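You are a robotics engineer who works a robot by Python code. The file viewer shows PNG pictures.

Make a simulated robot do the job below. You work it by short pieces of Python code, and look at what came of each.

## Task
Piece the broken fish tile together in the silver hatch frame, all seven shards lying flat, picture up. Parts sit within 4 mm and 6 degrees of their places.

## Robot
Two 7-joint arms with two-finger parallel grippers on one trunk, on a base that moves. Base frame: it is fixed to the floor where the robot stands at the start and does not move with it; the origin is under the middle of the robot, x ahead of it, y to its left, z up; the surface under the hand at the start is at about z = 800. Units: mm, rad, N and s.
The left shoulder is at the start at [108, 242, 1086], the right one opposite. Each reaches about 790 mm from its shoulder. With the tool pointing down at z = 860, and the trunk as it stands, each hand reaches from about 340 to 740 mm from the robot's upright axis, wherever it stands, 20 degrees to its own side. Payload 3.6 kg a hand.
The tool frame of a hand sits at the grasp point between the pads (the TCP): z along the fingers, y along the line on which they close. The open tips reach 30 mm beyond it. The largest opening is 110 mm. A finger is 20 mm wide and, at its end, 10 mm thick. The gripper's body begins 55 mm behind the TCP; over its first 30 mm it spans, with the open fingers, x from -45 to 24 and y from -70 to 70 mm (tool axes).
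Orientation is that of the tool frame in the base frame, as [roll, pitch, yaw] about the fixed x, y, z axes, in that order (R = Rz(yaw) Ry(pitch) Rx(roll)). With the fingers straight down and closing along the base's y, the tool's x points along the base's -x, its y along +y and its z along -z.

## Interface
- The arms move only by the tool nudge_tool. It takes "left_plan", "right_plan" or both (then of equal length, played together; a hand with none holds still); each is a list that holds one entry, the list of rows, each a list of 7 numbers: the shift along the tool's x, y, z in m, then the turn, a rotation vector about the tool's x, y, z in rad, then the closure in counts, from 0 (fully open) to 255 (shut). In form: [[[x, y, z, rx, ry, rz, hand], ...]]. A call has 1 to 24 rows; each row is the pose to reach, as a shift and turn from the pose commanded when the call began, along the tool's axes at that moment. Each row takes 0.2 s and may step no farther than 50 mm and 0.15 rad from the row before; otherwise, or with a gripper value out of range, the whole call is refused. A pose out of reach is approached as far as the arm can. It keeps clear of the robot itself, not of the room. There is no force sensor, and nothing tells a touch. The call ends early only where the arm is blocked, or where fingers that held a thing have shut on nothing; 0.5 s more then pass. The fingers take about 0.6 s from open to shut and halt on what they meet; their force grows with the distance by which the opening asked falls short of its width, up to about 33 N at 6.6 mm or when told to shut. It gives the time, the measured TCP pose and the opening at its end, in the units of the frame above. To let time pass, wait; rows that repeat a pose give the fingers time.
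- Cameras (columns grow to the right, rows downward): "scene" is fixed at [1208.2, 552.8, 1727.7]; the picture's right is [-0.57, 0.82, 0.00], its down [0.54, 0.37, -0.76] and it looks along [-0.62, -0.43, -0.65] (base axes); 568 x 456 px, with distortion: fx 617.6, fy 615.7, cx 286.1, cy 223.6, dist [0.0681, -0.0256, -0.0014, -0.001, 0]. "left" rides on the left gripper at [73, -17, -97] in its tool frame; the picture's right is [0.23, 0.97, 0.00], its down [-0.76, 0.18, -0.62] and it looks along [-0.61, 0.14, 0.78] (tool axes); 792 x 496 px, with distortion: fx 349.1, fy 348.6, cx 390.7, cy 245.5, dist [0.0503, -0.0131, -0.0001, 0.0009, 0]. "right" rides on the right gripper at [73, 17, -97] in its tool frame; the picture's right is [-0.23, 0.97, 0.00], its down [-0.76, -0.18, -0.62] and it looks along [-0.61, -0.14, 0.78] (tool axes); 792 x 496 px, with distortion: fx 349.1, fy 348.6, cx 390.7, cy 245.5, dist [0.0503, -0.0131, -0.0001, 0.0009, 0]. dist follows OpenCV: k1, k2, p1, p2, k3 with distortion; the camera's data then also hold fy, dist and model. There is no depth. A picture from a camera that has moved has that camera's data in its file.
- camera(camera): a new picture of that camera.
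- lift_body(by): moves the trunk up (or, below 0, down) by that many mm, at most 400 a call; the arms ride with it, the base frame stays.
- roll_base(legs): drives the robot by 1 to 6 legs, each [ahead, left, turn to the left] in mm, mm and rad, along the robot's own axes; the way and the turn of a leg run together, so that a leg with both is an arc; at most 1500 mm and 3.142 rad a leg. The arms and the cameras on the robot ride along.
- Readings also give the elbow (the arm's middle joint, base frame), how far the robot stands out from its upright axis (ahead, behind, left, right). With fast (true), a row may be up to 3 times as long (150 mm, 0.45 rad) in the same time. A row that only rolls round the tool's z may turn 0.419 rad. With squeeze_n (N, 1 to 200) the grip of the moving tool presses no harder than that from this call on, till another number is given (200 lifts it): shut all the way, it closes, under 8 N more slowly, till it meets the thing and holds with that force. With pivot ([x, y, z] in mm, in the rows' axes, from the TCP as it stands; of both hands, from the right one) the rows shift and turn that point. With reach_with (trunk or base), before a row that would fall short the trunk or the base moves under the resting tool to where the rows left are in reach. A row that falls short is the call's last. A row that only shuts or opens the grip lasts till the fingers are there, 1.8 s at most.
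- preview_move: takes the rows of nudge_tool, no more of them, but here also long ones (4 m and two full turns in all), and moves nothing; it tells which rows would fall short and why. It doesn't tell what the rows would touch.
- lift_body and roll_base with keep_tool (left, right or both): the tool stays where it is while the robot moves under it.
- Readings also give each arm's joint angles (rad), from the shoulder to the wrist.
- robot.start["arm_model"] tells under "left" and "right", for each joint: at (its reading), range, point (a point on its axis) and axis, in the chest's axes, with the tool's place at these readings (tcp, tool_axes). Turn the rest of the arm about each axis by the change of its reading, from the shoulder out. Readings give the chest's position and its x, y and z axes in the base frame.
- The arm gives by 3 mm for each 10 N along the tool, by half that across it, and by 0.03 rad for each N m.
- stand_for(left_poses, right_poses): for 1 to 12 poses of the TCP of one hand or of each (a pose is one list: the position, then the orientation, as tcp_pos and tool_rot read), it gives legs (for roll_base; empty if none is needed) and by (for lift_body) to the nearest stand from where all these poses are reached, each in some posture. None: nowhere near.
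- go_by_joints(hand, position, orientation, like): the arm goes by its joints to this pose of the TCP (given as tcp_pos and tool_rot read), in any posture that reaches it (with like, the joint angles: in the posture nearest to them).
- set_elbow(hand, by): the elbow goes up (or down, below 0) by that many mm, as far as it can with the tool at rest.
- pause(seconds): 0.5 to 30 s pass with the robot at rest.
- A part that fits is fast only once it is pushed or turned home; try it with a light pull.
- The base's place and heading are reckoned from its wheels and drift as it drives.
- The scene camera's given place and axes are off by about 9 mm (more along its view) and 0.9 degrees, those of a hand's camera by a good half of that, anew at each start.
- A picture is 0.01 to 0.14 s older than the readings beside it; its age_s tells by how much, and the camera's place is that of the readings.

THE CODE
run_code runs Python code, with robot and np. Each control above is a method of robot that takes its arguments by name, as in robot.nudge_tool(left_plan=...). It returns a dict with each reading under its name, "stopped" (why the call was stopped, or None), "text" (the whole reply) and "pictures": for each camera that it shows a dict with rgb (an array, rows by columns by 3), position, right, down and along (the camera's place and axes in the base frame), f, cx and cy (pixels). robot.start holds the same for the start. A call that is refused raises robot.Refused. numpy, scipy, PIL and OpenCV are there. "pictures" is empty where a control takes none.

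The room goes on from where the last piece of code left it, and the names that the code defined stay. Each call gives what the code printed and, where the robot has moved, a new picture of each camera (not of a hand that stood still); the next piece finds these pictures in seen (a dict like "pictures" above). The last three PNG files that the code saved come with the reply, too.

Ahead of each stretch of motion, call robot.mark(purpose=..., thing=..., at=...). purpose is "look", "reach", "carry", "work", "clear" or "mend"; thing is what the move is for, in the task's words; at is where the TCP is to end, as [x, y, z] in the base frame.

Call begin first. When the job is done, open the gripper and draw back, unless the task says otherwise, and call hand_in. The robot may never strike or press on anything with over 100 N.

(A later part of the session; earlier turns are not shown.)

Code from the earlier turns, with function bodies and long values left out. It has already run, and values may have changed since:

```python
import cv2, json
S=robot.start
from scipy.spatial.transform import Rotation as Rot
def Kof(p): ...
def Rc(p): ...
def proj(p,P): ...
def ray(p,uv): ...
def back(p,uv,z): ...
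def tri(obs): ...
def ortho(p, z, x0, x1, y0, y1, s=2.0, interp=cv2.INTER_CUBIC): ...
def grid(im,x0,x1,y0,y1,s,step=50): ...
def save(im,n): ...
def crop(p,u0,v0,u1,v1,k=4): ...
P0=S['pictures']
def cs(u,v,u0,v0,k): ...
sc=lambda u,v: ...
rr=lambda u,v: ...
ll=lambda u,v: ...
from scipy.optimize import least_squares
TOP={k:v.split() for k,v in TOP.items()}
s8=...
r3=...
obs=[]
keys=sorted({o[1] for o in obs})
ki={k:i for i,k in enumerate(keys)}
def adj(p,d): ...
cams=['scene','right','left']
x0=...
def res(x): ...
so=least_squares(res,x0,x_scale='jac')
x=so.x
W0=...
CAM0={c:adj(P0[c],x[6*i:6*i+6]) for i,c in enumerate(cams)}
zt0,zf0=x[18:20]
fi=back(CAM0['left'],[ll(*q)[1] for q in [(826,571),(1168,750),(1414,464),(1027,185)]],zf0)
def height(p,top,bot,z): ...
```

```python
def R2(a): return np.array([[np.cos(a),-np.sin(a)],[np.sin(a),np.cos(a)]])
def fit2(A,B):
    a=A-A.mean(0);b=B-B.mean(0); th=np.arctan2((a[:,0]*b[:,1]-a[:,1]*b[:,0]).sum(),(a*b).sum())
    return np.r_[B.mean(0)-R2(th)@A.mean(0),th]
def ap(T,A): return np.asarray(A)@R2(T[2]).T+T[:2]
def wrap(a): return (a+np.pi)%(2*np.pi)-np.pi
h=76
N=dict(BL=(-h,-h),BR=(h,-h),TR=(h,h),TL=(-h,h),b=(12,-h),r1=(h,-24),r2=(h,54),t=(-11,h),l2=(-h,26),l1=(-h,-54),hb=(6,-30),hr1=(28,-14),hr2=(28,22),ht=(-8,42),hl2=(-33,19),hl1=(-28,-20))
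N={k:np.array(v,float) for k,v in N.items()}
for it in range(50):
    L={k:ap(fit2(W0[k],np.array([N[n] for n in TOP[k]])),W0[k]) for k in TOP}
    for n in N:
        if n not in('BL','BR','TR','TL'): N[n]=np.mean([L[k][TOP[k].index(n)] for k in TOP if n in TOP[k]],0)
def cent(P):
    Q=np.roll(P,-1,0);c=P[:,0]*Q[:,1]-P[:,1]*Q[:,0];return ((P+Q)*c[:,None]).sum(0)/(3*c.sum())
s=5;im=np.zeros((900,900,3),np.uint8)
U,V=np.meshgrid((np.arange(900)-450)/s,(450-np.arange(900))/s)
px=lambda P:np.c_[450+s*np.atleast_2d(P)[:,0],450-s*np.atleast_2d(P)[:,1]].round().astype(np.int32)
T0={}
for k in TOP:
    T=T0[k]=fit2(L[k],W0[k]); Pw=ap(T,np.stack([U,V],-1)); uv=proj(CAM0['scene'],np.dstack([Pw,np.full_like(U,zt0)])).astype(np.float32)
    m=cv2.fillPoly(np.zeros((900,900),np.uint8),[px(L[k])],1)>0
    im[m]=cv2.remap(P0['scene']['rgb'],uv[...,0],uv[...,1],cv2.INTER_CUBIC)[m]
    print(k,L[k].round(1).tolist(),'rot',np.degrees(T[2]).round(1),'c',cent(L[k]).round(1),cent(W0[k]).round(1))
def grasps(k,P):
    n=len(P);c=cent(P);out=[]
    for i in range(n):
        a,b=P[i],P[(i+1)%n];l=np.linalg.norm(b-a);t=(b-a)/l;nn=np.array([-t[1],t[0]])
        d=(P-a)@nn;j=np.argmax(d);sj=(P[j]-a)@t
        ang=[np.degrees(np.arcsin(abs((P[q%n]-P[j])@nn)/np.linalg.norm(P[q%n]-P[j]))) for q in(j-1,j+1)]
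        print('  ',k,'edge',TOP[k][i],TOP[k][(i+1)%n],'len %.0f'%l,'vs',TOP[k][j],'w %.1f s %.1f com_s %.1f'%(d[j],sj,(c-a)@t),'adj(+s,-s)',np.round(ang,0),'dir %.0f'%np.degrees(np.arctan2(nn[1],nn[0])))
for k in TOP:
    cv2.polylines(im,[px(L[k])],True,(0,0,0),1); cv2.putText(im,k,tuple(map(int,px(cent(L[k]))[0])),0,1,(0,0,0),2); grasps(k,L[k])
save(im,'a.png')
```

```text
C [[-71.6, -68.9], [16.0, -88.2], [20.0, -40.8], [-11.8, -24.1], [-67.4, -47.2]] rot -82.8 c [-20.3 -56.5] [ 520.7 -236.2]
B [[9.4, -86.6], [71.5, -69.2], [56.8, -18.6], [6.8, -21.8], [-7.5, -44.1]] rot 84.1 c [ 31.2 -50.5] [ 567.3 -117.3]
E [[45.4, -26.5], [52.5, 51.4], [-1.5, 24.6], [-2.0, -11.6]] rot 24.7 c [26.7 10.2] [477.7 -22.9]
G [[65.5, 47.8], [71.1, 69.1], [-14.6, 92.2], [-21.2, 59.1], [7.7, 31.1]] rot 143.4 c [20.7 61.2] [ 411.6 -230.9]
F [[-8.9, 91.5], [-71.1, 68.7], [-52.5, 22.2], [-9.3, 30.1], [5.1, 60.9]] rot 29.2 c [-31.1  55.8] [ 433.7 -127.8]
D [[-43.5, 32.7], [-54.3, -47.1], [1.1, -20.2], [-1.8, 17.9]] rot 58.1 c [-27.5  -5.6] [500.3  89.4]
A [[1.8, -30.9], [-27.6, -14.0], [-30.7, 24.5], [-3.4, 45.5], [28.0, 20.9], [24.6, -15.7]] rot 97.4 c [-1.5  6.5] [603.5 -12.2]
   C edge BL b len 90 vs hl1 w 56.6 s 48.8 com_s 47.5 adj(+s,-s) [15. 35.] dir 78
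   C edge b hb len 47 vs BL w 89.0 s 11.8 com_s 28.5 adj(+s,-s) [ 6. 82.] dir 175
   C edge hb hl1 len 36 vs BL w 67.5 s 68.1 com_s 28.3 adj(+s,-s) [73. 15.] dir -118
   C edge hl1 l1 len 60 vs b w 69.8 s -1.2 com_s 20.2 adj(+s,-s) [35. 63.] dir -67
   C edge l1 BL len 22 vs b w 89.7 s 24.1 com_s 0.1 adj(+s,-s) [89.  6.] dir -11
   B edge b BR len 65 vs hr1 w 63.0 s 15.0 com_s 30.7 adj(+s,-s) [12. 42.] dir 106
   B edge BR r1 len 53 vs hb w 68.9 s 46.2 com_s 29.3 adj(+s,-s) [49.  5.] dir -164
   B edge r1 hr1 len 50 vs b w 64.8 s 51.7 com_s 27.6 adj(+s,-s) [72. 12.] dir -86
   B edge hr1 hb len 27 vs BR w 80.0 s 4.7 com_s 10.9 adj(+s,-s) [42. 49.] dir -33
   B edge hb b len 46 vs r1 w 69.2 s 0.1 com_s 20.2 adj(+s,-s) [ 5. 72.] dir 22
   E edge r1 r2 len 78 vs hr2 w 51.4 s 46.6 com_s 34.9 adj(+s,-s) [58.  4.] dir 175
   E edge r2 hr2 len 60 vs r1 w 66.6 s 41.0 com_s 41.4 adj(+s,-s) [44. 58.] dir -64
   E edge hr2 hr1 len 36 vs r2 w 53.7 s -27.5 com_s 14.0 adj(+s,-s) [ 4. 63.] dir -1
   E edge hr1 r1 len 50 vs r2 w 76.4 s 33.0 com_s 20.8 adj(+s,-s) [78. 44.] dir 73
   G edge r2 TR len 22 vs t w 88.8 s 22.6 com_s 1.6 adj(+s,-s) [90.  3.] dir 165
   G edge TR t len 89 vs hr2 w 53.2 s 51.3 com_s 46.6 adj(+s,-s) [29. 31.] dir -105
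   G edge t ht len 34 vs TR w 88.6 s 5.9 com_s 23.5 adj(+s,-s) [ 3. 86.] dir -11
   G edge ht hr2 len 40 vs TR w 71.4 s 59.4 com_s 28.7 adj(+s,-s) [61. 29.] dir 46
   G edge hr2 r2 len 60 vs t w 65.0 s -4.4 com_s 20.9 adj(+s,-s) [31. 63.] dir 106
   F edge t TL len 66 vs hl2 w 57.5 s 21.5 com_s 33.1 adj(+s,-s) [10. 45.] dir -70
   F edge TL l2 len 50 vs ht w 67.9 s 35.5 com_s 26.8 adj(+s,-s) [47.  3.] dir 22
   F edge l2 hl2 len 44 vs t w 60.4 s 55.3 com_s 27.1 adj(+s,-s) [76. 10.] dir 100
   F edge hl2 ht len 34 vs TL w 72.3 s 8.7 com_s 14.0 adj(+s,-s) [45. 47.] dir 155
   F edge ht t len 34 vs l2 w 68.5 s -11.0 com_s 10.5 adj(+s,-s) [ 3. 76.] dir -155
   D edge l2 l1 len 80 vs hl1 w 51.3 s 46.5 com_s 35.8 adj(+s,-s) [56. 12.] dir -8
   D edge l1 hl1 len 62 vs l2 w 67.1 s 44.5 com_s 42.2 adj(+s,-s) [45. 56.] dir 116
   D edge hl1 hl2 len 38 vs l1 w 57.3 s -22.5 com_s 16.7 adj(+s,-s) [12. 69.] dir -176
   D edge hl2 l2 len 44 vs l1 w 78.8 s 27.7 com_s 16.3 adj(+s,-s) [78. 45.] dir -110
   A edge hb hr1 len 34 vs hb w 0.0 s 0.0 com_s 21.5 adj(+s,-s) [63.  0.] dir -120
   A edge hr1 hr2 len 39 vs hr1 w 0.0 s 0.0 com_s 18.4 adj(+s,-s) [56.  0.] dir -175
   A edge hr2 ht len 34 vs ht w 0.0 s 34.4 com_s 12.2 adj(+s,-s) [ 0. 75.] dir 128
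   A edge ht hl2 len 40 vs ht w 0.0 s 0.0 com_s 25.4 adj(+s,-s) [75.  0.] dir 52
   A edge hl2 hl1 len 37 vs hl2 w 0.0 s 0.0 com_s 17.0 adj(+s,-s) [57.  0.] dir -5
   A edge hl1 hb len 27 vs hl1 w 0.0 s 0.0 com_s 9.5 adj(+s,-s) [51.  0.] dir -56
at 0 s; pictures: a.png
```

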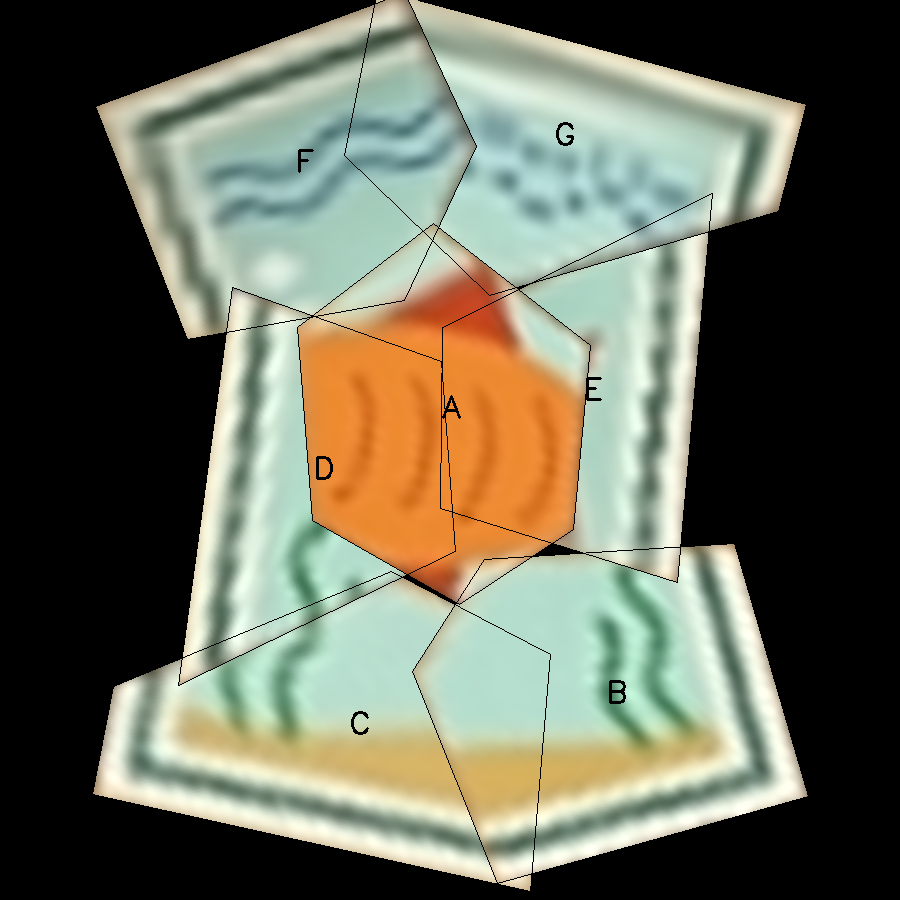

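```python
W0['A']=W0['A'][[0,5,4,3,2,1]]
for it in range(200):
    L={k:ap(fit2(W0[k],np.array([N[n] for n in TOP[k]])),W0[k]) for k in TOP}
    for n in N:
        if n not in('BL','BR','TR','TL'): N[n]=np.mean([L[k][TOP[k].index(n)] for k in TOP if n in TOP[k]],0)
im=np.zeros((900,900,3),np.uint8)
for k in TOP:
    T=T0[k]=fit2(L[k],W0[k]); Pw=ap(T,np.stack([U,V],-1)); uv=proj(CAM0['scene'],np.dstack([Pw,np.full_like(U,zt0)])).astype(np.float32)
    m=cv2.fillPoly(np.zeros((900,900),np.uint8),[px(L[k])],1)>0
    im[m]=cv2.remap(P0['scene']['rgb'],uv[...,0],uv[...,1],cv2.INTER_CUBIC)[m]
    print(k,L[k].round(1).tolist(),'rot',np.degrees(T[2]).round(1),'c',cent(L[k]).round(1),cent(W0[k]).round(1))
for k in TOP:
    cv2.polylines(im,[px(L[k])],True,(0,0,0),1); cv2.putText(im,k,tuple(map(int,px(cent(L[k]))[0])),0,1,(0,0,0),2); grasps(k,L[k])
save(im,'a.png')
```

```text
C [[-76.4, -75.8], [13.3, -78.0], [8.2, -30.8], [-26.2, -20.5], [-76.3, -53.7]] rot -93.7 c [-28.3 -53.9] [ 520.7 -236.2]
B [[12.4, -76.9], [77.0, -76.6], [76.1, -23.9], [27.0, -13.8], [7.3, -31.5]] rot 99.4 c [ 42.9 -47.9] [ 567.3 -117.3]
E [[76.1, -24.3], [76.7, 53.9], [25.1, 22.7], [27.6, -13.3]] rot 20.0 c [54.4 10.7] [477.7 -22.9]
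G [[76.9, 54.0], [76.6, 76.0], [-12.2, 75.7], [-9.8, 42.1], [25.5, 22.6]] rot 128.2 c [30.1 55.1] [ 411.6 -230.9]
F [[-11.0, 75.4], [-77.2, 76.4], [-76.5, 26.3], [-33.4, 18.2], [-8.9, 41.7]] rot 50.2 c [-44.5  50. ] [ 433.7 -127.8]
D [[-76.6, 26.6], [-76.5, -53.9], [-25.3, -19.8], [-33.3, 17.6]] rot 50.3 c [-55.5  -9.2] [500.3  89.4]
A [[7.0, -32.1], [27.3, -13.7], [25.2, 23.0], [-9.6, 42.5], [-33.4, 17.8], [-24.6, -19.9]] rot 88.8 c [-1.9  4.4] [603.5 -12.2]
   C edge BL b len 90 vs hl1 w 56.6 s 48.8 com_s 47.5 adj(+s,-s) [15. 35.] dir 89
   C edge b hb len 47 vs BL w 89.0 s 11.8 com_s 28.5 adj(+s,-s) [ 6. 82.] dir -174
   C edge hb hl1 len 36 vs BL w 67.5 s 68.1 com_s 28.3 adj(+s,-s) [73. 15.] dir -107
   C edge hl1 l1 len 60 vs b w 69.8 s -1.2 com_s 20.2 adj(+s,-s) [35. 63.] dir -56
   C edge l1 BL len 22 vs b w 89.7 s 24.1 com_s 0.1 adj(+s,-s) [89.  6.] dir -0
   B edge b BR len 65 vs hr1 w 63.0 s 15.0 com_s 30.7 adj(+s,-s) [12. 42.] dir 90
   B edge BR r1 len 53 vs hb w 68.9 s 46.2 com_s 29.3 adj(+s,-s) [49.  5.] dir -179
   B edge r1 hr1 len 50 vs b w 64.8 s 51.7 com_s 27.6 adj(+s,-s) [72. 12.] dir -102
   B edge hr1 hb len 27 vs BR w 80.0 s 4.7 com_s 10.9 adj(+s,-s) [42. 49.] dir -48
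   B edge hb b len 46 vs r1 w 69.2 s 0.1 com_s 20.2 adj(+s,-s) [ 5. 72.] dir 6
   E edge r1 r2 len 78 vs hr2 w 51.4 s 46.6 com_s 34.9 adj(+s,-s) [58.  4.] dir 180
   E edge r2 hr2 len 60 vs r1 w 66.6 s 41.0 com_s 41.4 adj(+s,-s) [44. 58.] dir -59
   E edge hr2 hr1 len 36 vs r2 w 53.7 s -27.5 com_s 14.0 adj(+s,-s) [ 4. 63.] dir 4
   E edge hr1 r1 len 50 vs r2 w 76.4 s 33.0 com_s 20.8 adj(+s,-s) [78. 44.] dir 77
   G edge r2 TR len 22 vs t w 88.8 s 22.6 com_s 1.6 adj(+s,-s) [90.  3.] dir -179
   G edge TR t len 89 vs hr2 w 53.2 s 51.3 com_s 46.6 adj(+s,-s) [29. 31.] dir -90
   G edge t ht len 34 vs TR w 88.6 s 5.9 com_s 23.5 adj(+s,-s) [ 3. 86.] dir 4
   G edge ht hr2 len 40 vs TR w 71.4 s 59.4 com_s 28.7 adj(+s,-s) [61. 29.] dir 61
   G edge hr2 r2 len 60 vs t w 65.0 s -4.4 com_s 20.9 adj(+s,-s) [31. 63.] dir 121
   F edge t TL len 66 vs hl2 w 57.5 s 21.5 com_s 33.1 adj(+s,-s) [10. 45.] dir -91
   F edge TL l2 len 50 vs ht w 67.9 s 35.5 com_s 26.8 adj(+s,-s) [47.  3.] dir 1
   F edge l2 hl2 len 44 vs t w 60.4 s 55.3 com_s 27.1 adj(+s,-s) [76. 10.] dir 79
   F edge hl2 ht len 34 vs TL w 72.3 s 8.7 com_s 14.0 adj(+s,-s) [45. 47.] dir 134
   F edge ht t len 34 vs l2 w 68.5 s -11.0 com_s 10.5 adj(+s,-s) [ 3. 76.] dir -176
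   D edge l2 l1 len 80 vs hl1 w 51.3 s 46.5 com_s 35.8 adj(+s,-s) [56. 12.] dir 0
   D edge l1 hl1 len 62 vs l2 w 67.1 s 44.5 com_s 42.2 adj(+s,-s) [45. 56.] dir 124
   D edge hl1 hl2 len 38 vs l1 w 57.3 s -22.5 com_s 16.7 adj(+s,-s) [12. 69.] dir -168
   D edge hl2 l2 len 44 vs l1 w 78.8 s 27.7 com_s 16.3 adj(+s,-s) [78. 45.] dir -102
   A edge hb hr1 len 27 vs ht w 66.5 s 37.8 com_s 17.9 adj(+s,-s) [71.  4.] dir 132
   A edge hr1 hr2 len 37 vs hl2 w 58.8 s 35.0 com_s 19.8 adj(+s,-s) [47. 10.] dir -177
   A edge hr2 ht len 40 vs hl1 w 61.7 s 22.4 com_s 14.5 adj(+s,-s) [47.  8.] dir -119
   A edge ht hl2 len 34 vs hr1 w 65.6 s 15.0 com_s 22.2 adj(+s,-s) [ 4. 47.] dir -44
   A edge hl2 hl1 len 39 vs hr2 w 58.2 s 8.3 com_s 20.3 adj(+s,-s) [10. 47.] dir 13
   A edge hl1 hb len 34 vs ht w 63.6 s -8.7 com_s 12.4 adj(+s,-s) [ 8. 67.] dir 69
at 0 s; pictures: a.png
```

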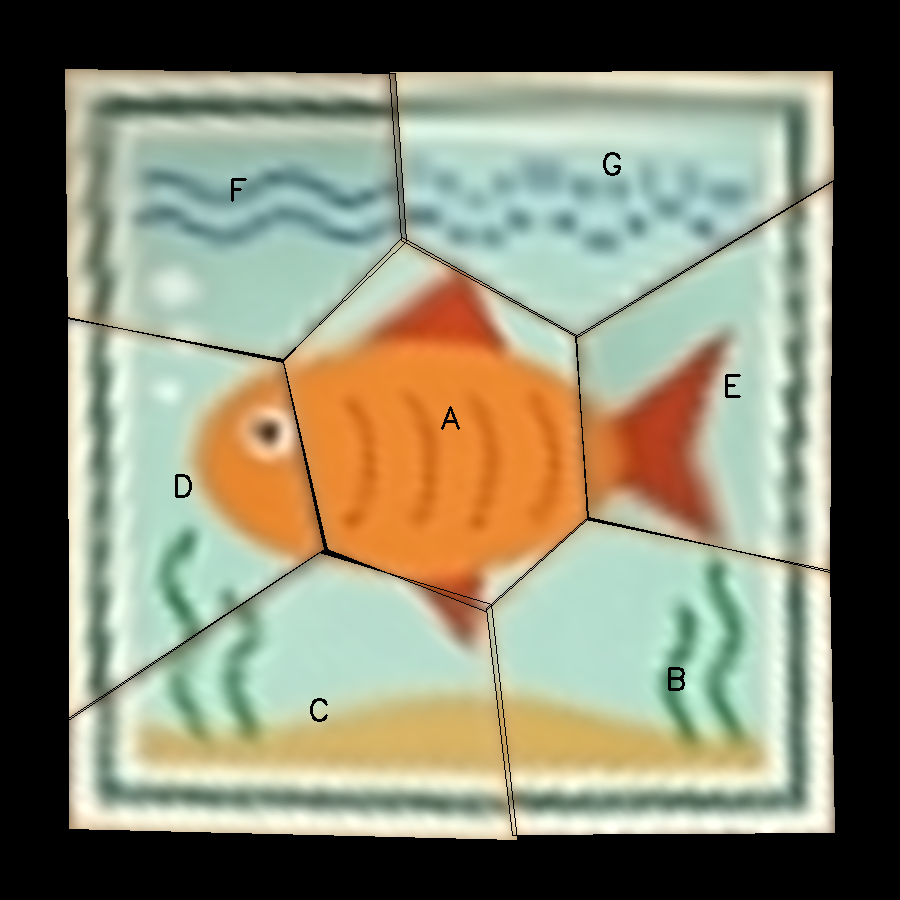

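```python
def Rtool(psi): return Rot.from_euler('xyz',[np.pi,0,np.pi+np.radians(psi)]).as_matrix()
def pose(xy,z,psi): return [float(xy[0]),float(xy[1]),float(z),float(np.pi),0.,float(wrap(np.pi+np.radians(psi)))]
TF=np.r_[W0['fo'].mean(0),np.radians(69.3)]
PS=dict(C=(-95,68),B=(9,-21),E=(-70,-21),G=(-52,-111),F=(-40,-21),D=(-40,-21),A=(-45,-65))
allp=[]
def relrow(p0,R0,p,R,g): return list(R0.T@(np.array(p)-p0)/1000)+list(Rot.from_matrix(R0.T@R).as_rotvec())+[g]
p0=np.array(S['left_tcp_pos']);R0=Rot.from_euler('xyz',S['left_tool_rot']).as_matrix()
for k in PS:
    a=pose(cent(W0[k]),840,PS[k][0]);b=pose(ap(TF,cent(L[k])),840,PS[k][1])
    if k!='D':allp+=[a,b]
    print(k,robot.stand_for(left_poses=[a,b])['text'])
    for q,ps in((a,PS[k][0]),(b,PS[k][1])):
        print('   ',robot.preview_move(left_plan=[[relrow(p0,R0,q[:3],Rtool(ps),0)]])['text'])
print(robot.stand_for(left_poses=allp))
```

```text
C legs: [[75.0, -75.0, 0.0], [0.0, 0.0, -0.262]]
by: 0.0
    left hand would fall short: row 1 (row 1: joint 2 at its end (1 is at the shoulder); short by 79.0 mm and 0.244 rad; no clear posture reaches the last pose from here; it does with the base 0.0 mm ahead and -100.0 to the left; it does with the tool turned by [-0.401, -0.332, 0.0] rad about the base axes; with reach_with the robot looks for a place from which the rows are in reach)
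    every row is in reach
B legs: [[75.0, -75.0, 0.0]]
by: 0.0
    every row is in reach
    every row is in reach
E legs: []
by: -100.0
    every row is in reach
    every row is in reach
G legs: [[75.0, -75.0, 0.0]]
by: 0.0
    left hand would fall short: row 1 (row 1: the arm would meet the other arm; short by 177.0 mm and 0.297 rad; no clear posture reaches the last pose from here; it does with the base -71.0 mm ahead and -71.0 to the left; it does with the tool turned by [-0.209, -0.157, 0.0] rad about the base axes; with reach_with the robot looks for a place from which the rows are in reach)
    every row is in reach
F legs: []
by: -100.0
    every row is in reach
    every row is in reach
D legs: []
by: 0.0
    every row is in reach
    every row is in reach
A legs: [[75.0, -75.0, 0.0]]
by: 0.0
    every row is in reach
    every row is in reach
{'stopped': None, 'text': 'legs: [[75.0, -75.0, 0.0]]\nby: -100.0', 'legs': [[75.0, -75.0, 0.0]], 'by': -100.0, 'pictures': {}}
at 0 s; pictures: scene
```

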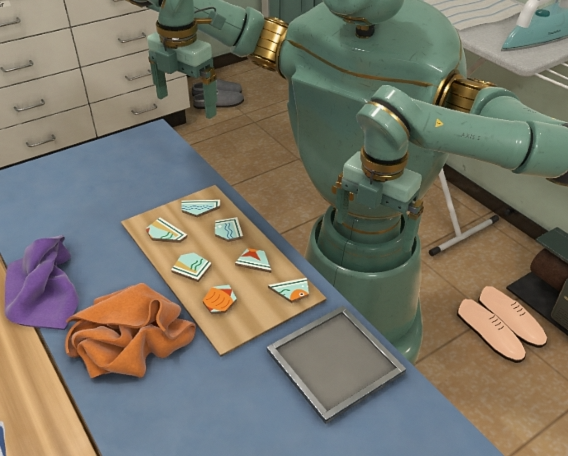

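```python
AM=S['arm_model']['left'];AP=np.array(AM['point']);AX=np.array(AM['axis']);AX/=np.linalg.norm(AX,axis=1)[:,None];Q0=np.array(AM['at']);RG=np.array(AM['range'])
def fk(q):
    R=np.eye(3);t=np.zeros(3);pts=[];axs=[]
    for i in range(7):
        pts.append(R@AP[i]+t);axs.append(R@AX[i])
        Ri=cv2.Rodrigues(AX[i]*(q[i]-Q0[i]))[0]
        t=t+R@(AP[i]-Ri@AP[i]);R=R@Ri
    return R@np.array(AM['tcp'])+t,R@np.array(AM['tool_axes']).T,np.array(pts),np.array(axs)
CP=np.array(S['chest position']);CR=np.array(S['chest axes']).T
def ik(q,p,R,base,n=30):
    Rb=Rot.from_euler('z',base[2]).as_matrix();Rw=Rb@CR;tw=Rb@CP+[base[0],base[1],0]
    p=Rw.T@(np.array(p)-tw);R=Rw.T@R;q=q.copy()
    for _ in range(n):
        a,Ra,pts,axs=fk(q)
        e=np.r_[(p-a)/300,cv2.Rodrigues(R@Ra.T)[0].ravel()]
        J=np.r_[np.cross(axs,a-pts).T/300,axs.T]
        Ji=J.T@np.linalg.inv(J@J.T+1e-4*np.eye(6))
        g=np.maximum(0,RG[:,0]+.5-q)-np.maximum(0,q-RG[:,1]+.5)
        dq=Ji@e+(np.eye(7)-Ji@J)@g*.2
        q=np.clip(q+dq*min(1,.3/max(1e-9,np.abs(dq).max())),RG[:,0],RG[:,1])
    a,Ra,pts,axs=fk(q)
    return q,np.linalg.norm(p-a),Rw@pts[3]+tw
def sim(base,order='BFCGEDA'):
    q=Q0.copy();Rb=Rot.from_euler('z',base[2]).as_matrix();cur=np.r_[Rb@p0+[base[0],base[1],0],np.degrees(base[2])]
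    for k in order:
        for nm,tg in(('pick',np.r_[cent(W0[k]),840,PS[k][0]]),('put',np.r_[ap(TF,cent(L[k])),840,PS[k][1]])):
            for f in np.linspace(0,1,13)[1:]:
                c=cur+(tg-cur)*f;q,e,el=ik(q,c[:3],Rtool(c[3]),base,4 if f<1 else 15)
            cur=tg;print(k,nm,q.round(2),round(e,1),el.round())
for b in [(10,-110,-0.36),(40,-70,-0.36)]:
    print(b);sim(b)
```

```text
(10, -110, -0.36)
B pick [ 1.8   0.72 -1.72  1.79  2.04 -1.7   2.11] 0.0 [ 499.  160. 1075.]
B put [ 1.67  1.42 -1.57  1.4   2.09 -1.7   0.49] 0.0 [ 374.  336. 1074.]
F pick [ 1.74  0.69 -1.69  2.23  1.97 -1.78  1.76] 0.0 [ 501.  152. 1061.]
F put [ 1.69  1.72 -1.64  2.03  2.   -1.66  0.81] 0.0 [ 292.  376. 1086.]
C pick [ 1.69  0.37 -1.57  1.63  2.03 -1.85  0.55] 0.0 [ 507.   53. 1046.]
C put [ 1.86  1.4  -1.79  1.62  2.07 -1.66  2.27] 0.0 [ 381.  332. 1082.]
G pick [ 1.76  0.33 -1.69  1.97  2.01 -1.76  1.65] 0.0 [ 508.   40. 1065.]
G put [ 1.6   1.75 -1.57  1.8   2.04 -1.62 -1.04] 0.0 [ 282.  379. 1092.]
E pick [ 1.63  1.09 -1.57  2.28  1.97 -1.82  0.91] 0.0 [ 447.  264. 1054.]
E put [ 1.6   1.61 -1.53  1.58  2.08 -1.66  0.46] 0.0 [ 324.  364. 1083.]
D pick [ 1.59  1.45 -1.53  2.26  1.96 -1.73  1.01] 0.0 [ 365.  342. 1072.]
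D put [ 1.6   1.52 -1.52  1.87  2.03 -1.69  0.86] 0.0 [ 347.  353. 1078.]
A pick [ 1.65  0.99 -1.52  1.8   2.03 -1.81  0.95] 0.0 [ 463.  240. 1054.]
A put [ 1.53  1.59 -1.46  1.76  2.05 -1.67 -0.1 ] 0.0 [ 328.  362. 1082.]
(40, -70, -0.36)
B pick [ 1.81  0.61 -1.74  1.81  2.04 -1.68  2.23] 0.0 [ 537.  166. 1079.]
B put [ 1.7   1.47 -1.61  1.63  2.06 -1.69  0.67] 0.0 [ 391.  384. 1077.]
F pick [ 1.76  0.52 -1.71  2.2   1.97 -1.76  1.89] 0.0 [ 539.  140. 1065.]
F put [ 1.72  1.71 -1.68  2.2   1.96 -1.67  0.99] 0.0 [ 323.  416. 1084.]
C pick [ 1.69  0.24 -1.59  1.58  2.03 -1.85  0.64] 0.0 [ 531.   53. 1046.]
C put [ 1.91  1.41 -1.85  1.81  2.04 -1.66  2.45] 0.0 [ 408.  374. 1085.]
G pick [ 1.77  0.17 -1.7   1.89  2.02 -1.75  1.72] 0.0 [ 528.   32. 1066.]
G put [ 1.6   1.79 -1.58  2.    2.   -1.62 -0.88] 0.0 [ 301.  422. 1094.]
E pick [ 1.66  0.94 -1.6   2.32  1.97 -1.84  1.11] 0.0 [ 502.  265. 1051.]
E put [ 1.61  1.66 -1.55  1.8   2.04 -1.65  0.63] 0.0 [ 340.  410. 1086.]
D pick [ 1.61  1.36 -1.56  2.37  1.94 -1.76  1.23] 0.0 [ 419.  365. 1066.]
D put [ 1.61  1.52 -1.54  2.03  2.   -1.7   1.04] 0.0 [ 379.  392. 1077.]
A pick [ 1.66  0.92 -1.54  1.88  2.02 -1.82  1.11] 0.0 [ 505.  259. 1053.]
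A put [ 1.53  1.61 -1.47  1.95  2.01 -1.66  0.07] 0.0 [ 353.  405. 1084.]
at 0 s; pictures: none, as the robot has not moved
```

```python
th=-0.36;tgt=np.array([-15,-105.])
leg=R2(-th/2)@tgt*(th/2)/np.sin(th/2)
at=np.r_[R2(th)@p0[:2]+tgt,p0[2]]
robot.mark(purpose='reach',thing='shards of the fish tile',at=at.tolist())
r=robot.roll_base(legs=[[float(leg[0]),float(leg[1]),th]])
print(r['text']);print(r['pictures'].keys())
LOG=[S,r]
```

```text
clock: 2.0
left_tcp_pos: [524.5, -60.9, 1063.2]
left_tool_rot: [3.141, -0.002, 2.776]
left_grip_width: 109.9
left_joint angles: [2.257, 0.853, -1.597, 1.819, 2.733, -2.246, 1.806]
left_elbow: [442.7, 205.5, 1179.1]
right_tcp_pos: [340.1, -447.5, 1138.3]
right_tool_rot: [3.141, -0.001, 2.775]
right_grip_width: 109.8
right_joint angles: [2.505, 0.721, -1.665, 1.772, -1.819, 2.285, -2.873]
right_elbow: [118.1, -612.8, 1240.9]
trunk travel left (down, up): [-204.0, 559.0]
robot x, y, heading: [-15.9, -107.1, -0.366]
stands out: [544.0, 302.0, 524.0, 492.0]
chest position: [68.6, -139.6, 1090.4]
chest axes: [[0.9041, -0.3482, -0.2477], [0.3593, 0.9332, -0.0004], [0.2313, -0.0886, 0.9688]]
dict_keys([])
at 2 s; pictures: scene, right, left
```

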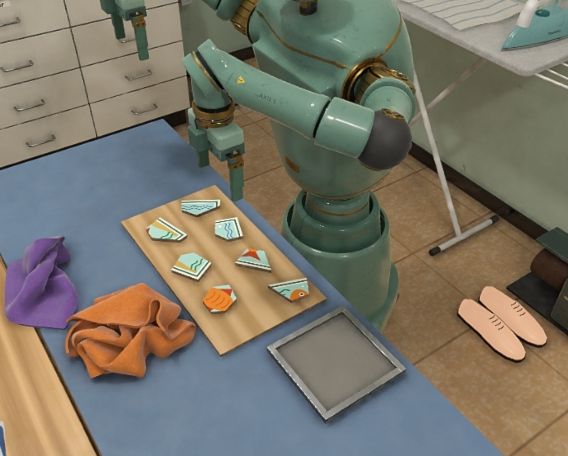

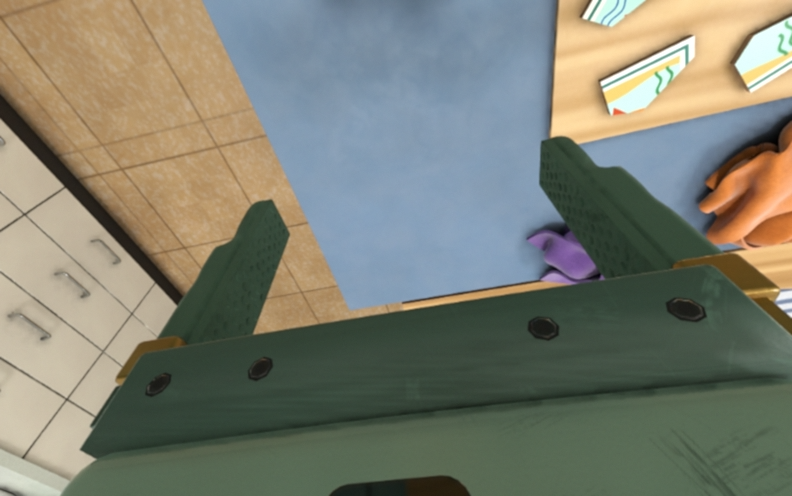

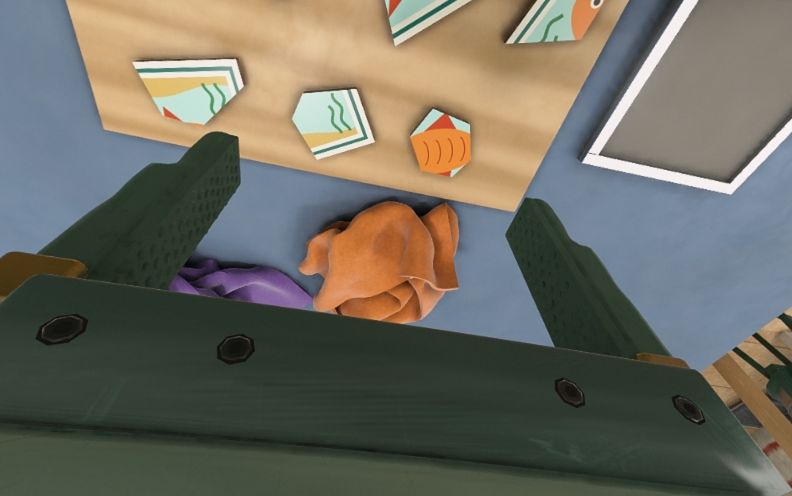

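```python
def tool_of(r): return np.array(r['left_tcp_pos']),Rot.from_euler('xyz',r['left_tool_rot']).as_matrix()
c1=robot.camera(camera='left');print(c1['text'])
for rd,p in((S,P0['left']),(r,seen['left']),(c1 if 'left_tcp_pos' in c1 else r,c1['pictures']['left'])):
    t,R=tool_of(rd);print(t,R.T@(p['position']-t),(Rc(p)@R).round(4).tolist())
t,R=tool_of(S);M0=Rc(P0['left'])@R
nom=dict(P0['left']);nom.update(position=np.array([73,-17,-97.]),right=M0[0],down=M0[1],along=M0[2])
tips=np.array([cs(548,187,160,110,7),cs(566,515,160,110,7),cs(250,120,490,180,7),cs(106,385,490,180,7)])
print(tips,back(nom,tips,30))
print(np.abs(seen['left']['rgb'].astype(float)-c1['pictures']['left']['rgb']).mean())
save(np.hstack([crop(seen['left'],0,110,260,310,3),crop(seen['left'],470,180,730,380,3)]),'a.png')
```

```text
taken
[ 488.8  238.2 1063.8] [ 72.31338547 -16.9997334  -96.78245371] [[0.2269, 0.9739, 0.0006], [-0.7617, 0.1778, -0.6231], [-0.6069, 0.1409, 0.7822]]
[ 524.5  -60.9 1063.2] [ 72.72594048 -15.50071996 -97.26394636] [[0.2257, 0.9742, -0.0006], [-0.7612, 0.1761, -0.624], [-0.6079, 0.1413, 0.7814]]
[ 524.5  -60.9 1063.2] [ 72.72594048 -15.50071996 -97.26394636] [[0.2257, 0.9742, -0.0006], [-0.7612, 0.1761, -0.624], [-0.6079, 0.1413, 0.7814]]
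[[237.85714286 136.28571429]
 [240.42857143 183.14285714]
 [525.28571429 196.71428571]
 [504.71428571 234.57142857]] [[ 11.84207527 -60.71777987  30.        ]
 [ -7.9422674  -60.56974168  30.        ]
 [ 12.40787283  54.37668994  30.        ]
 [ -7.70362613  54.51496506  30.        ]]
2.8538247053872055
at 2 s; pictures: a.png
```

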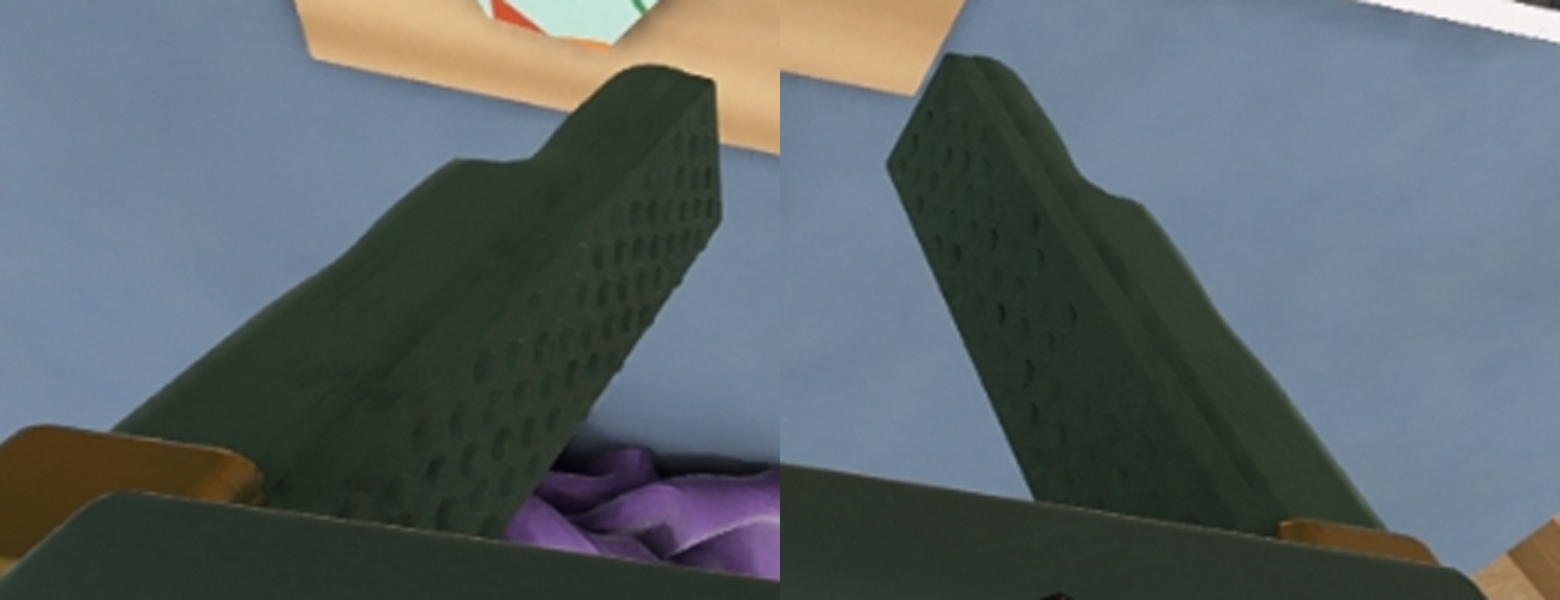

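```python
ST=dict(r=r,g=0.0)
PICS=[dict(p=P0['left'],r=S,tag='start'),dict(p=seen['left'],r=r,tag='stand')]
def cnt(w): return float(np.clip((110-w)/110*255,0,255))
def yaw_of(R): return np.degrees(np.arctan2(-R[1,0],-R[0,0]))
def snap(tag,n=3):
    ps=[robot.camera(camera='left')['pictures']['left'] for _ in range(n)]
    p=dict(ps[-1]);p['rgb']=np.mean([q['rgb'] for q in ps],0).round().astype(np.uint8)
    PICS.append(dict(p=p,r=ST['r'],tag=tag));return len(PICS)-1
def plan(pts,psi,w=None,step=40,start=None,rspan=(0,1),minrows=2):
    p0,R0=start if start is not None else tool_of(ST['r'])
    P=np.array([p0]+[np.array(q,float) for q in pts])
    for _ in range(3):  # round the corners
        if len(P)>2:
            Q=[P[0]]
            for i in range(1,len(P)-1):
                for j in(i-1,i+1):
                    d=P[j]-P[i];l=np.linalg.norm(d);Q.append(P[i]+d*min(.25,20/max(l,1e-6)))
            P=np.array(Q+[P[-1]])
    sl=np.r_[0,np.cumsum(np.linalg.norm(np.diff(P,axis=0),axis=1))]
    y0=yaw_of(R0);y0+=360*np.round((ST.get('psi',y0)-y0)/360);E=Rot.from_matrix(Rtool(y0).T@R0).as_rotvec()
    g0=ST['g'];g1=g0 if w is None else cnt(w)
    def prof(u,a=.25):
        u=np.clip(u,0,1);return np.where(u<a,u*u/(2*a),np.where(u>1-a,1-a-(1-u)**2/(2*a),u-a/2))/(1-a)
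    for n in range(minrows,60):
        u=np.arange(n+1)/n;f=prof(u,.35);fr=prof((u-rspan[0])/(rspan[1]-rspan[0]),.1)
        X=np.stack([np.interp(f*sl[-1],sl,P[:,i]) for i in range(3)],1);Y=y0+(psi-y0)*fr
        if np.linalg.norm(np.diff(X,axis=0),axis=1).max()<=step and np.abs(np.diff(Y)).max()<=8.4:break
    return [[float(v) for v in relrow(p0,R0,X[i],Rtool(Y[i])@Rot.from_rotvec(E*(1-f[i])).as_matrix(),g1)] for i in range(1,n+1)]
def go(pts,psi,w=None,extra=None,sq=None,**kw):
    rows=plan(pts,psi,w,**kw)
    if extra is not None: rows.append(rows[-1][:6]+[cnt(extra)])
    pv=robot.preview_move(left_plan=[rows])['text']
    if 'every row' not in pv: raise RuntimeError(pv)
    a={} if sq is None else dict(squeeze_n=sq)
    r=robot.nudge_tool(left_plan=[rows],**a);ST.update(r=r,g=rows[-1][6],psi=psi)
    t,R=tool_of(r)
    print(len(rows),'rows',r['stopped'],'t',r['clock'],'tcp',t,'err',(t-pts[-1]).round(1),'rot',Rot.from_matrix(Rtool(psi).T@R).as_rotvec().round(4),'w',r['left_grip_width'],r['left_joint angles'],r['chest position'])
    return r
def gpose(P,i,s,psi_hint):
    n=len(P);a,b=P[i],P[(i+1)%n];t=(b-a)/np.linalg.norm(b-a);nn=np.array([-t[1],t[0]])
    w=((P-a)@nn).max();psi=np.degrees(np.arctan2(nn[1],nn[0]))-90;psi+=180*np.round((psi_hint-psi)/180)
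    return a+t*s+nn*w/2,psi,w
c,psi,w=gpose(W0['B'],1,40,9);print(c,psi,w)
robot.mark(purpose='reach',thing='corner shard with sand and weed',at=[*map(float,c),841.])
t,_=tool_of(ST['r'])
go([np.r_[t[:2]+(c-t[:2])*.55,965]],-4,w=84);snap('B mid')
rr_=go([np.r_[c,880]],psi);snap('B hover');print(rr_['text'],rr_['pictures'].keys())
save(PICS[2]['p']['rgb'],'a.png')
```

```text
[ 556.89532922 -120.11492761] 10.371682023206148 68.88680339476743
4 rows None t 4.0 tcp [541.9 -92.4 964.4] err [-0.4  1.1 -0.6] rot [-0.0006  0.004  -0.0022] w 83.8 [2.044, 0.796, -1.642, 1.822, 2.398, -1.979, 1.976] [68.5, -139.8, 1090.4]
4 rows None t 5.2 tcp [ 556.3 -122.3  881. ] err [-0.6 -2.2  1. ] rot [ 0.0026 -0.001   0.0054] w 83.8 [1.876, 0.705, -1.693, 1.735, 2.152, -1.782, 2.122] [68.5, -139.8, 1090.4]
clock: 5.2
left_tcp_pos: [556.3, -122.3, 881.0]
left_tool_rot: [-3.139, 0.001, -2.966]
left_grip_width: 83.8
left_joint angles: [1.876, 0.705, -1.693, 1.735, 2.152, -1.782, 2.122]
left_elbow: [474.6, 153.8, 1097.8]
right_tcp_pos: [340.1, -447.6, 1138.3]
right_tool_rot: [3.141, -0.001, 2.775]
right_grip_width: 109.8
right_joint angles: [2.505, 0.721, -1.665, 1.772, -1.819, 2.285, -2.873]
right_elbow: [118.1, -612.8, 1240.9]
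left joints allow a turn about the tool's z of: [5.585, -1.222]
trunk travel left (down, up): [-204.0, 559.0]
robot x, y, heading: [-15.9, -107.0, -0.364]
stands out: [594.0, 302.0, 490.0, 492.0]
chest position: [68.5, -139.8, 1090.4]
chest axes: [[0.9042, -0.3479, -0.2477], [0.3591, 0.9333, 0.0], [0.2312, -0.089, 0.9688]] dict_keys([])
at 5 s; pictures: scene, left, a.png
```

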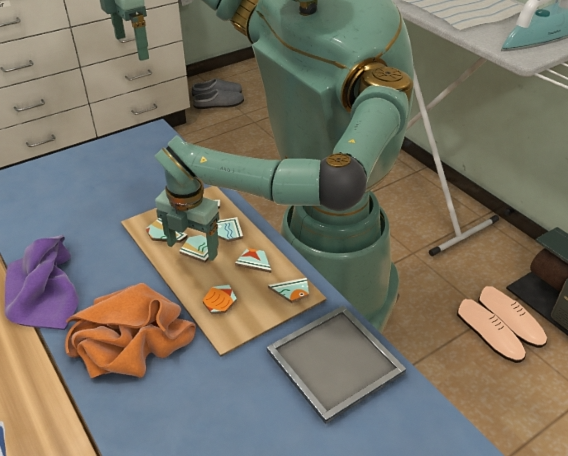

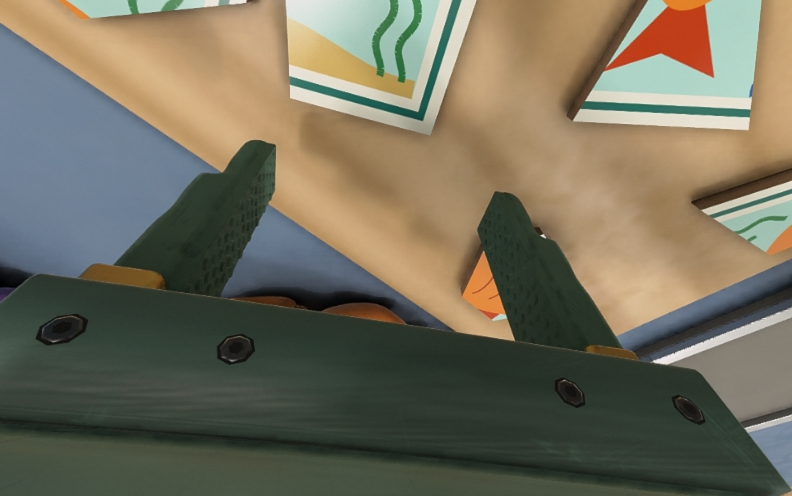

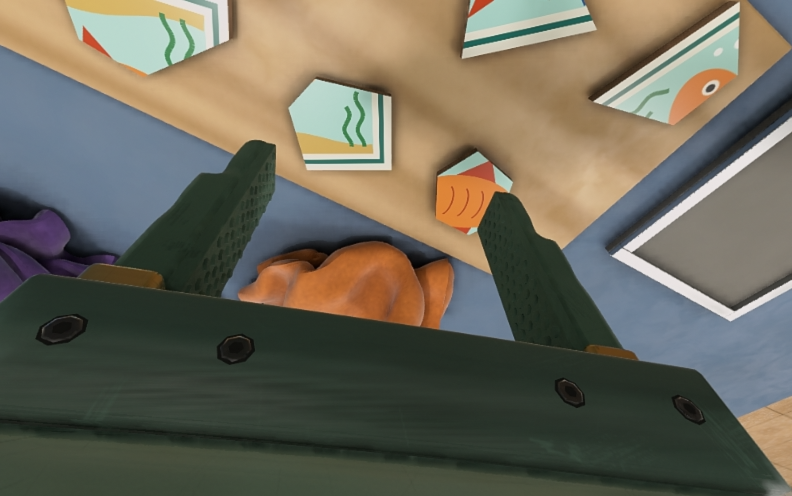

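```python
from scipy.ndimage import map_coordinates, gaussian_filter1d
rod=lambda v:cv2.Rodrigues(np.asarray(v,float))[0]
def nominal():
    global MN,mN
    Ms=[];ms=[]
    for e in PICS:
        t,R=tool_of(e['r']);Ms.append(Rc(e['p'])@R);ms.append(R.T@(e['p']['position']-t))
    MN=Rot.from_matrix(Ms).mean().as_matrix();mN=np.mean(ms,0);return np.array(ms)
print(nominal().round(2))
mN=np.array([72.8,-16.8,-97.2])
def toolread(i):
    e=PICS[i]
    if 'tr' not in e:
        t,R=tool_of(e['r']);R2_=Rc(e['p']).T@MN;Rm=Rot.from_matrix([R,R2_]).mean().as_matrix()
        e['tr']=((t+e['p']['position']-Rm@mN)/2,Rm)
    return e['tr']
PAR={};PRI={};FAC={}
def addp(n,v,s): PAR[n]=np.array(v,float).ravel();PRI[n]=(PAR[n].copy(),np.broadcast_to(np.array(s,float),PAR[n].shape).copy())
addp('m',np.r_[mN,0,0,0],[4]*3+[.007]*3);addp('zt',815,10);addp('zf',811,10);addp('zb',807,10);addp('zp',814,10);addp('bias',0,.2)
addp('fs',[76.7,88.2],3);addp('TF',TF,[20,20,.1]);addp('fing',[0,10],[.4,.7])
bc=back(CAM0['scene'],[sc(*q)[1] for q in[(865,514),(421,58),(45,208),(443,739)]],807)[:,:2];addp('board',bc,10)
for k in TOP: addp('L'+k,L[k],1.5);addp('T'+k+'b',T0[k],[20,20,.2])
def addpic(i):
    if 'v%d'%i not in PAR: addp('v%d'%i,np.zeros(6),[5,5,.4,.001,.001,.01] if i==0 else [.45,.45,.35,.001,.001,.001])
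def tool(i,P=None):
    P=P or PAR;t,R=toolread(i);v=P['v%d'%i];return t+v[:3],rod(v[3:])@R
def mount(P=None):
    P=P or PAR;return P['m'][:3],MN@rod(P['m'][3:]).T
def camT(P=None):
    m,M=mount(P);q=dict(nom);q.update(position=m,right=M[0],down=M[1],along=M[2]);return q
def cam(i):
    addpic(i);t,R=tool(i);m,M=mount();C=M@R.T;q=dict(PICS[i]['p']);q.update(position=t+R@m,right=C[0],down=C[1],along=C[2]);return q
SQ=np.array([[-1,-1],[1,-1],[1,1],[-1,1.]])
FLIP=np.diag([-1,1,-1.])
def deps(o):
    if o in('fi','fo'): return ['TF','fs','zf']
    if o=='board': return ['board','zb']
    return ['L'+o[0],'T'+o]+{'b':['zt'],'p':['zp'],'h':[],'w':[]}[o[1]]
def inhand(o): return o[0] in TOP and o[1]=='h'
def verts(o,P=None):
    P=P or PAR
    if o in('fi','fo'): return np.c_[ap(P['TF'],SQ*P['fs'][int(o=='fo')]),np.full(4,P['zf'][0])]
    if o=='board': return np.c_[P['board'].reshape(-1,2),np.full(4,P['zb'][0])]
    V=P['L'+o[0]].reshape(-1,2);T=P['T'+o]
    if o[1] in'bp': return np.c_[ap(T,V),np.full(len(V),P['zt' if o[1]=='b' else'zp'][0])]
    Q=ap(T[:3],V);c=cent(Q);X=np.c_[Q-c,np.zeros(len(V))]@rod([T[4],T[5],0]).T+np.r_[c,T[3]]
    return X@FLIP if o[1]=='h' else X   # 'h': tool frame; 'w': free in the world
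def wverts(o,i):
    V=verts(o)
    if inhand(o): t,R=tool(i);V=V@R.T+t
    return V
def lineres(Q,ea,eb,pts):
    l=np.cross(Q[ea],Q[eb]);l/=np.linalg.norm(l[:,:2],axis=1)[:,None]
    return (np.einsum('ij,ikj->ik',l[:,:2],pts)+l[:,2:3])*349
def norm_pts(uv): return cv2.undistortPointsIter(np.asarray(uv,float).reshape(-1,1,2),Kof(nom),np.array(nom['dist']),None,None,(3,50,1e-9)).reshape(-1,2)
def gmask(i):
    e=PICS[i]
    if 'mask' not in e:
        im=cv2.GaussianBlur(e['p']['rgb'],(0,0),1).astype(int);w=e['r']['left_grip_width']/2
        geo=np.zeros(im.shape[:2],np.uint8)
        for sg in(-1,1):
            X=[(x,sg*(w+y),z) for x in(-13,13) for y,z in((-3,32),(13,32),(-3,-50),(30,-50),(22,5))]
            cv2.fillConvexPoly(geo,cv2.convexHull(proj(camT(),X).astype(np.int32)),1)
        g=((im[...,1]>im[...,0]+2)&(im[...,1]>im[...,2]+2)&(im[...,1]<115)).astype(np.uint8)&geo
        cv2.fillPoly(g,[np.array([(0,250),(90,250),(170,268),(680,348),(792,470),(792,496),(0,496)])],1)
        e['mask']=cv2.dilate(g,np.ones((9,9),np.uint8))
    return e['mask']
def find_edge(p,A,B,rad,mask=None,pol=0,margin=2.0,thr=5,minn=6):
    Ln=np.linalg.norm(B-A);ts=np.linspace(margin/Ln,1-margin/Ln,600);X=A+(B-A)*ts[:,None]
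    Q=(X-p['position'])@Rc(p).T;uv=proj(p,X)
    ok=(Q[:,2]>20)&(np.hypot(Q[:,0],Q[:,1])<1.5*Q[:,2])&(uv[:,0]>rad+2)&(uv[:,0]<789-rad)&(uv[:,1]>rad+2)&(uv[:,1]<493-rad)
    if ok.sum()<5: return None
    X=X[ok];uv=uv[ok];sl=np.r_[0,np.cumsum(np.linalg.norm(np.diff(uv,axis=0),axis=1))]
    idx=np.unique(np.searchsorted(sl,np.arange(0,sl[-1],1.5)));X=X[idx];uv=uv[idx]
    if mask is not None:
        ok=mask[uv[:,1].round().astype(int),uv[:,0].round().astype(int)]==0;X=X[ok];uv=uv[ok]
    if len(X)<minn: return None
    tg=proj(p,X+(B-A)/Ln*.1)-uv;tg/=np.linalg.norm(tg,axis=1)[:,None];nr=np.c_[-tg[:,1],tg[:,0]]  # outward for ccw
    ds=np.arange(-rad-2,rad+2.01,.25);G=uv[:,None]+nr[:,None]*ds[None,:,None]
    pr=np.stack([map_coordinates(p['rgb'][...,c].astype(float),[G[...,1],G[...,0]],order=1,mode='nearest') for c in range(3)],-1)
    g3=gaussian_filter1d(pr,2.4,axis=1,order=1)*4;g=np.linalg.norm(g3,axis=2)
    if pol: g=g*(g3.sum(2)*pol>0)
    j=8+np.argmax(g[:,8:-8],1);ii=np.arange(len(j));a,b,c=g[ii,j-1],g[ii,j],g[ii,j+1]
    ok=(b>thr)&(b>=a)&(b>=c);d=ds[j]+.25*np.clip((a-c)/(2*(a-2*b+c)-1e-9),-1,1)
    if ok.sum()<minn: return None
    q=norm_pts((uv+nr*d[:,None])[ok])*349;wt=np.minimum(b[ok],60);rng=np.random.default_rng(0);best=None
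    for _ in range(60):
        u,v=q[rng.choice(len(q),2,replace=False)];t=(v-u)/np.linalg.norm(v-u);inl=np.abs((q-u)@[-t[1],t[0]])<.5
        if best is None or wt[inl].sum()>wt[best].sum(): best=inl
    for _ in range(2):
        c0=q[best].mean(0);t=np.linalg.svd(q[best]-c0,full_matrices=False)[2][0];e=(q-c0)@[-t[1],t[0]];best=np.abs(e)<.55
    if best.sum()<max(minn,.4*len(X)): return None
    sd=((q[best]-c0)@t).std()
    return np.array([c0-t*sd,c0+t*sd])/349,np.sqrt(.15**2+2*.3**2/best.sum())
def observe(i,objs,rad=3):
    p=cam(i);PICS[i]['objs']=list(objs)
    for key in[k for k in FAC if k[0]==i and k[1]!='fing']: del FAC[key]
    for o in objs:
        mask=gmask(i).copy();V=wverts(o,i);n=len(V)
        for o2 in objs:
            if o2!=o and o2[0] in TOP and(inhand(o2) or o in('fi','fo','board')):
                V2=wverts(o2,i);V2=np.r_[V2,V2-[0,0,8 if inhand(o2) else 2]]
                if((V2-p['position'])@p['along']).min()>20:
                    m2=cv2.fillConvexPoly(np.zeros_like(mask),cv2.convexHull(proj(p,V2).round().astype(np.int32)),1)
                    mask|=cv2.dilate(m2,np.ones((9,9) if inhand(o2) else(5,5),np.uint8))
        E=[]
        for a in range(n):
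            b=(a+1)%n;t=V[b]-V[a];side=(p['position']-V[a])[:2]@[t[1],-t[0]]/np.linalg.norm(t)/(p['position'][2]-V[a][2])
            pol=0
            if o[0] in TOP and(side>.1 or o[1] in'pw'): pol=-1
            if o=='fi' and side<-.1: pol=1
            if o=='fo' and side>.1: pol=-1
            f=find_edge(p,V[a],V[b],rad,mask,pol)
            if f: E.append((a,b)+f)
        if E:
            ea,eb,pts,sg=[np.array(z) for z in zip(*E)]
            if o=='board': sg=sg*2.5
            if o in('fi','fo'): sg=sg*1.4
            def fn(P,o=o,i=i,ea=ea,eb=eb,pts=pts,sg=sg):
                V=verts(o,P);m,M=mount(P)
                if not inhand(o): t,R=tool(i,P);V=(V-t)@R
                return((lineres((V-m)@M.T,ea,eb,pts)+P['bias'][0]*(-1 if o=='fi' else 1))/sg[:,None]).ravel()
            FAC[(i,o)]=(deps(o)+['m','bias']+([] if inhand(o) else['v%d'%i]),fn,dict(ea=ea,sg=sg,pts=pts))
def fverts(w,P):
    y=w/2+P['fing'][0];x=P['fing'][1]
    return np.array([(x,-y,30),(-x,-y,30),(-x,-y,0),(x,y,30),(-x,y,30),(-x,y,0)],float)
def obs_fing(i,rad=3):
    p=camT();p['rgb']=PICS[i]['p']['rgb'];w=PICS[i]['r']['left_grip_width'];V=fverts(w,PAR);E=[]
    for a,b in((0,1),(1,2),(3,4),(4,5)):
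        f=find_edge(p,V[a],V[b],rad)
        if f:E.append((a,b)+f)
    ea,eb,pts,sg=[np.array(z) for z in zip(*E)];sg=sg*np.where(ea%3==1,2,1)
    addp('w%d'%i,w,.1)
    def fn(P): m,M=mount(P);return(lineres((fverts(P['w%d'%i][0],P)-m)@M.T,ea,eb,pts)/sg[:,None]).ravel()
    FAC[(i,'fing')]=(['m','fing','w%d'%i],fn,dict(ea=ea,sg=sg,pts=pts))
SD={}
def solve(free=None,it=4,c=2.5):
    names=list(PAR) if free is None else list(free);off={};n=0
    for k in names: off[k]=n;n+=len(PAR[k])
    for _ in range(it):
        H=np.zeros((n,n));g=np.zeros(n);allr=[]
        for k in names:
            ix=off[k]+np.arange(len(PAR[k]));H[ix,ix]+=1/PRI[k][1]**2;g[ix]+=(PAR[k]-PRI[k][0])/PRI[k][1]**2
        for key,(dp,fn,_i) in FAC.items():
            dp=[k for k in dp if k in off]
            if not dp: continue
            r0=fn(PAR);J=[];ix=[]
            for k in dp:
                for j in range(len(PAR[k])):
                    PAR[k][j]+=1e-5;J.append((fn(PAR)-r0)/1e-5);PAR[k][j]-=1e-5;ix.append(off[k]+j)
            J=np.array(J);w=1/(1+(r0/c)**2);H[np.ix_(ix,ix)]+=(J*w)@J.T;g[ix]+=(J*w)@r0;allr+=list(r0)
        d=-np.linalg.solve(H,g)
        for k in names: PAR[k]+=d[off[k]:off[k]+len(PAR[k])]
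    C=np.sqrt(np.diag(np.linalg.inv(H)))
    for k in names: SD[k]=C[off[k]:off[k]+len(PAR[k])]
    allr=np.abs(allr);return len(allr),round(float(np.median(allr)),2),int((allr>4).sum())
def addpts(i,lst):
    addpic(i)
    for o,j,uv in lst:
        q=norm_pts(uv)[0]
        def fn(P,o=o,j=j,q=q):
            V=verts(o,P)[j];m,M=mount(P)
            if not inhand(o): t,R=tool(i,P);V=(V-t)@R
            Q=M@(V-m);return(Q[:2]/Q[2]-q)*349
        FAC[(i,'pt',o,j)]=(deps(o)+['m','v%d'%i],fn,None)
def draw(i,objs=None,k=2,extra=()):
    p=cam(i);im=cv2.resize(p['rgb'],None,fx=k,fy=k,interpolation=cv2.INTER_CUBIC)
    for V,col in[(wverts(o,i),(255,0,255)) for o in(objs if objs is not None else PICS[i]['objs'])]+[(V,(255,255,0)) for V in extra]:
        for a in range(len(V)):
            X=np.linspace(V[a],V[(a+1)%len(V)],30);Q=(X-p['position'])@Rc(p).T;X=X[(Q[:,2]>20)&(np.hypot(Q[:,0],Q[:,1])<1.6*Q[:,2])]
            if len(X)>1: cv2.polylines(im,[(((proj(p,X)+.5)*k-.5)*16).round().astype(np.int32)],False,col,1,cv2.LINE_AA,4)
    return im
def show(*ks):
    for k in ks: print(k,PAR[k].round(4).tolist(),'+-',SD.get(k,np.zeros(1)).round(4).tolist())
addpts(0,[('Ab',j,cs(*q,50,70,7)) for j,q in zip([0,5,4,3,2,1],[(514,660),(243,528),(84,244),(236,98),(576,323),(645,577)])]+[('fo',j,ll(*q)[1]) for j,q in zip([3,0,1,2],[(785,577),(1177,779),(1463,453),(1009,121)])])
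print(verts('fo').round(),W0['fo'].round())
```

```text
[[ 72.31 -17.   -96.78]
 [ 72.73 -15.5  -97.26]
 [ 72.27 -17.54 -97.22]
 [ 72.65 -15.28 -97.03]]
[[644. 131. 811.]
 [706. 296. 811.]
 [541. 359. 811.]
 [479. 194. 811.]] [[643. 132.]
 [707. 296.]
 [541. 359.]
 [479. 194.]]
at 5 s; pictures: none, as the robot has not moved
```

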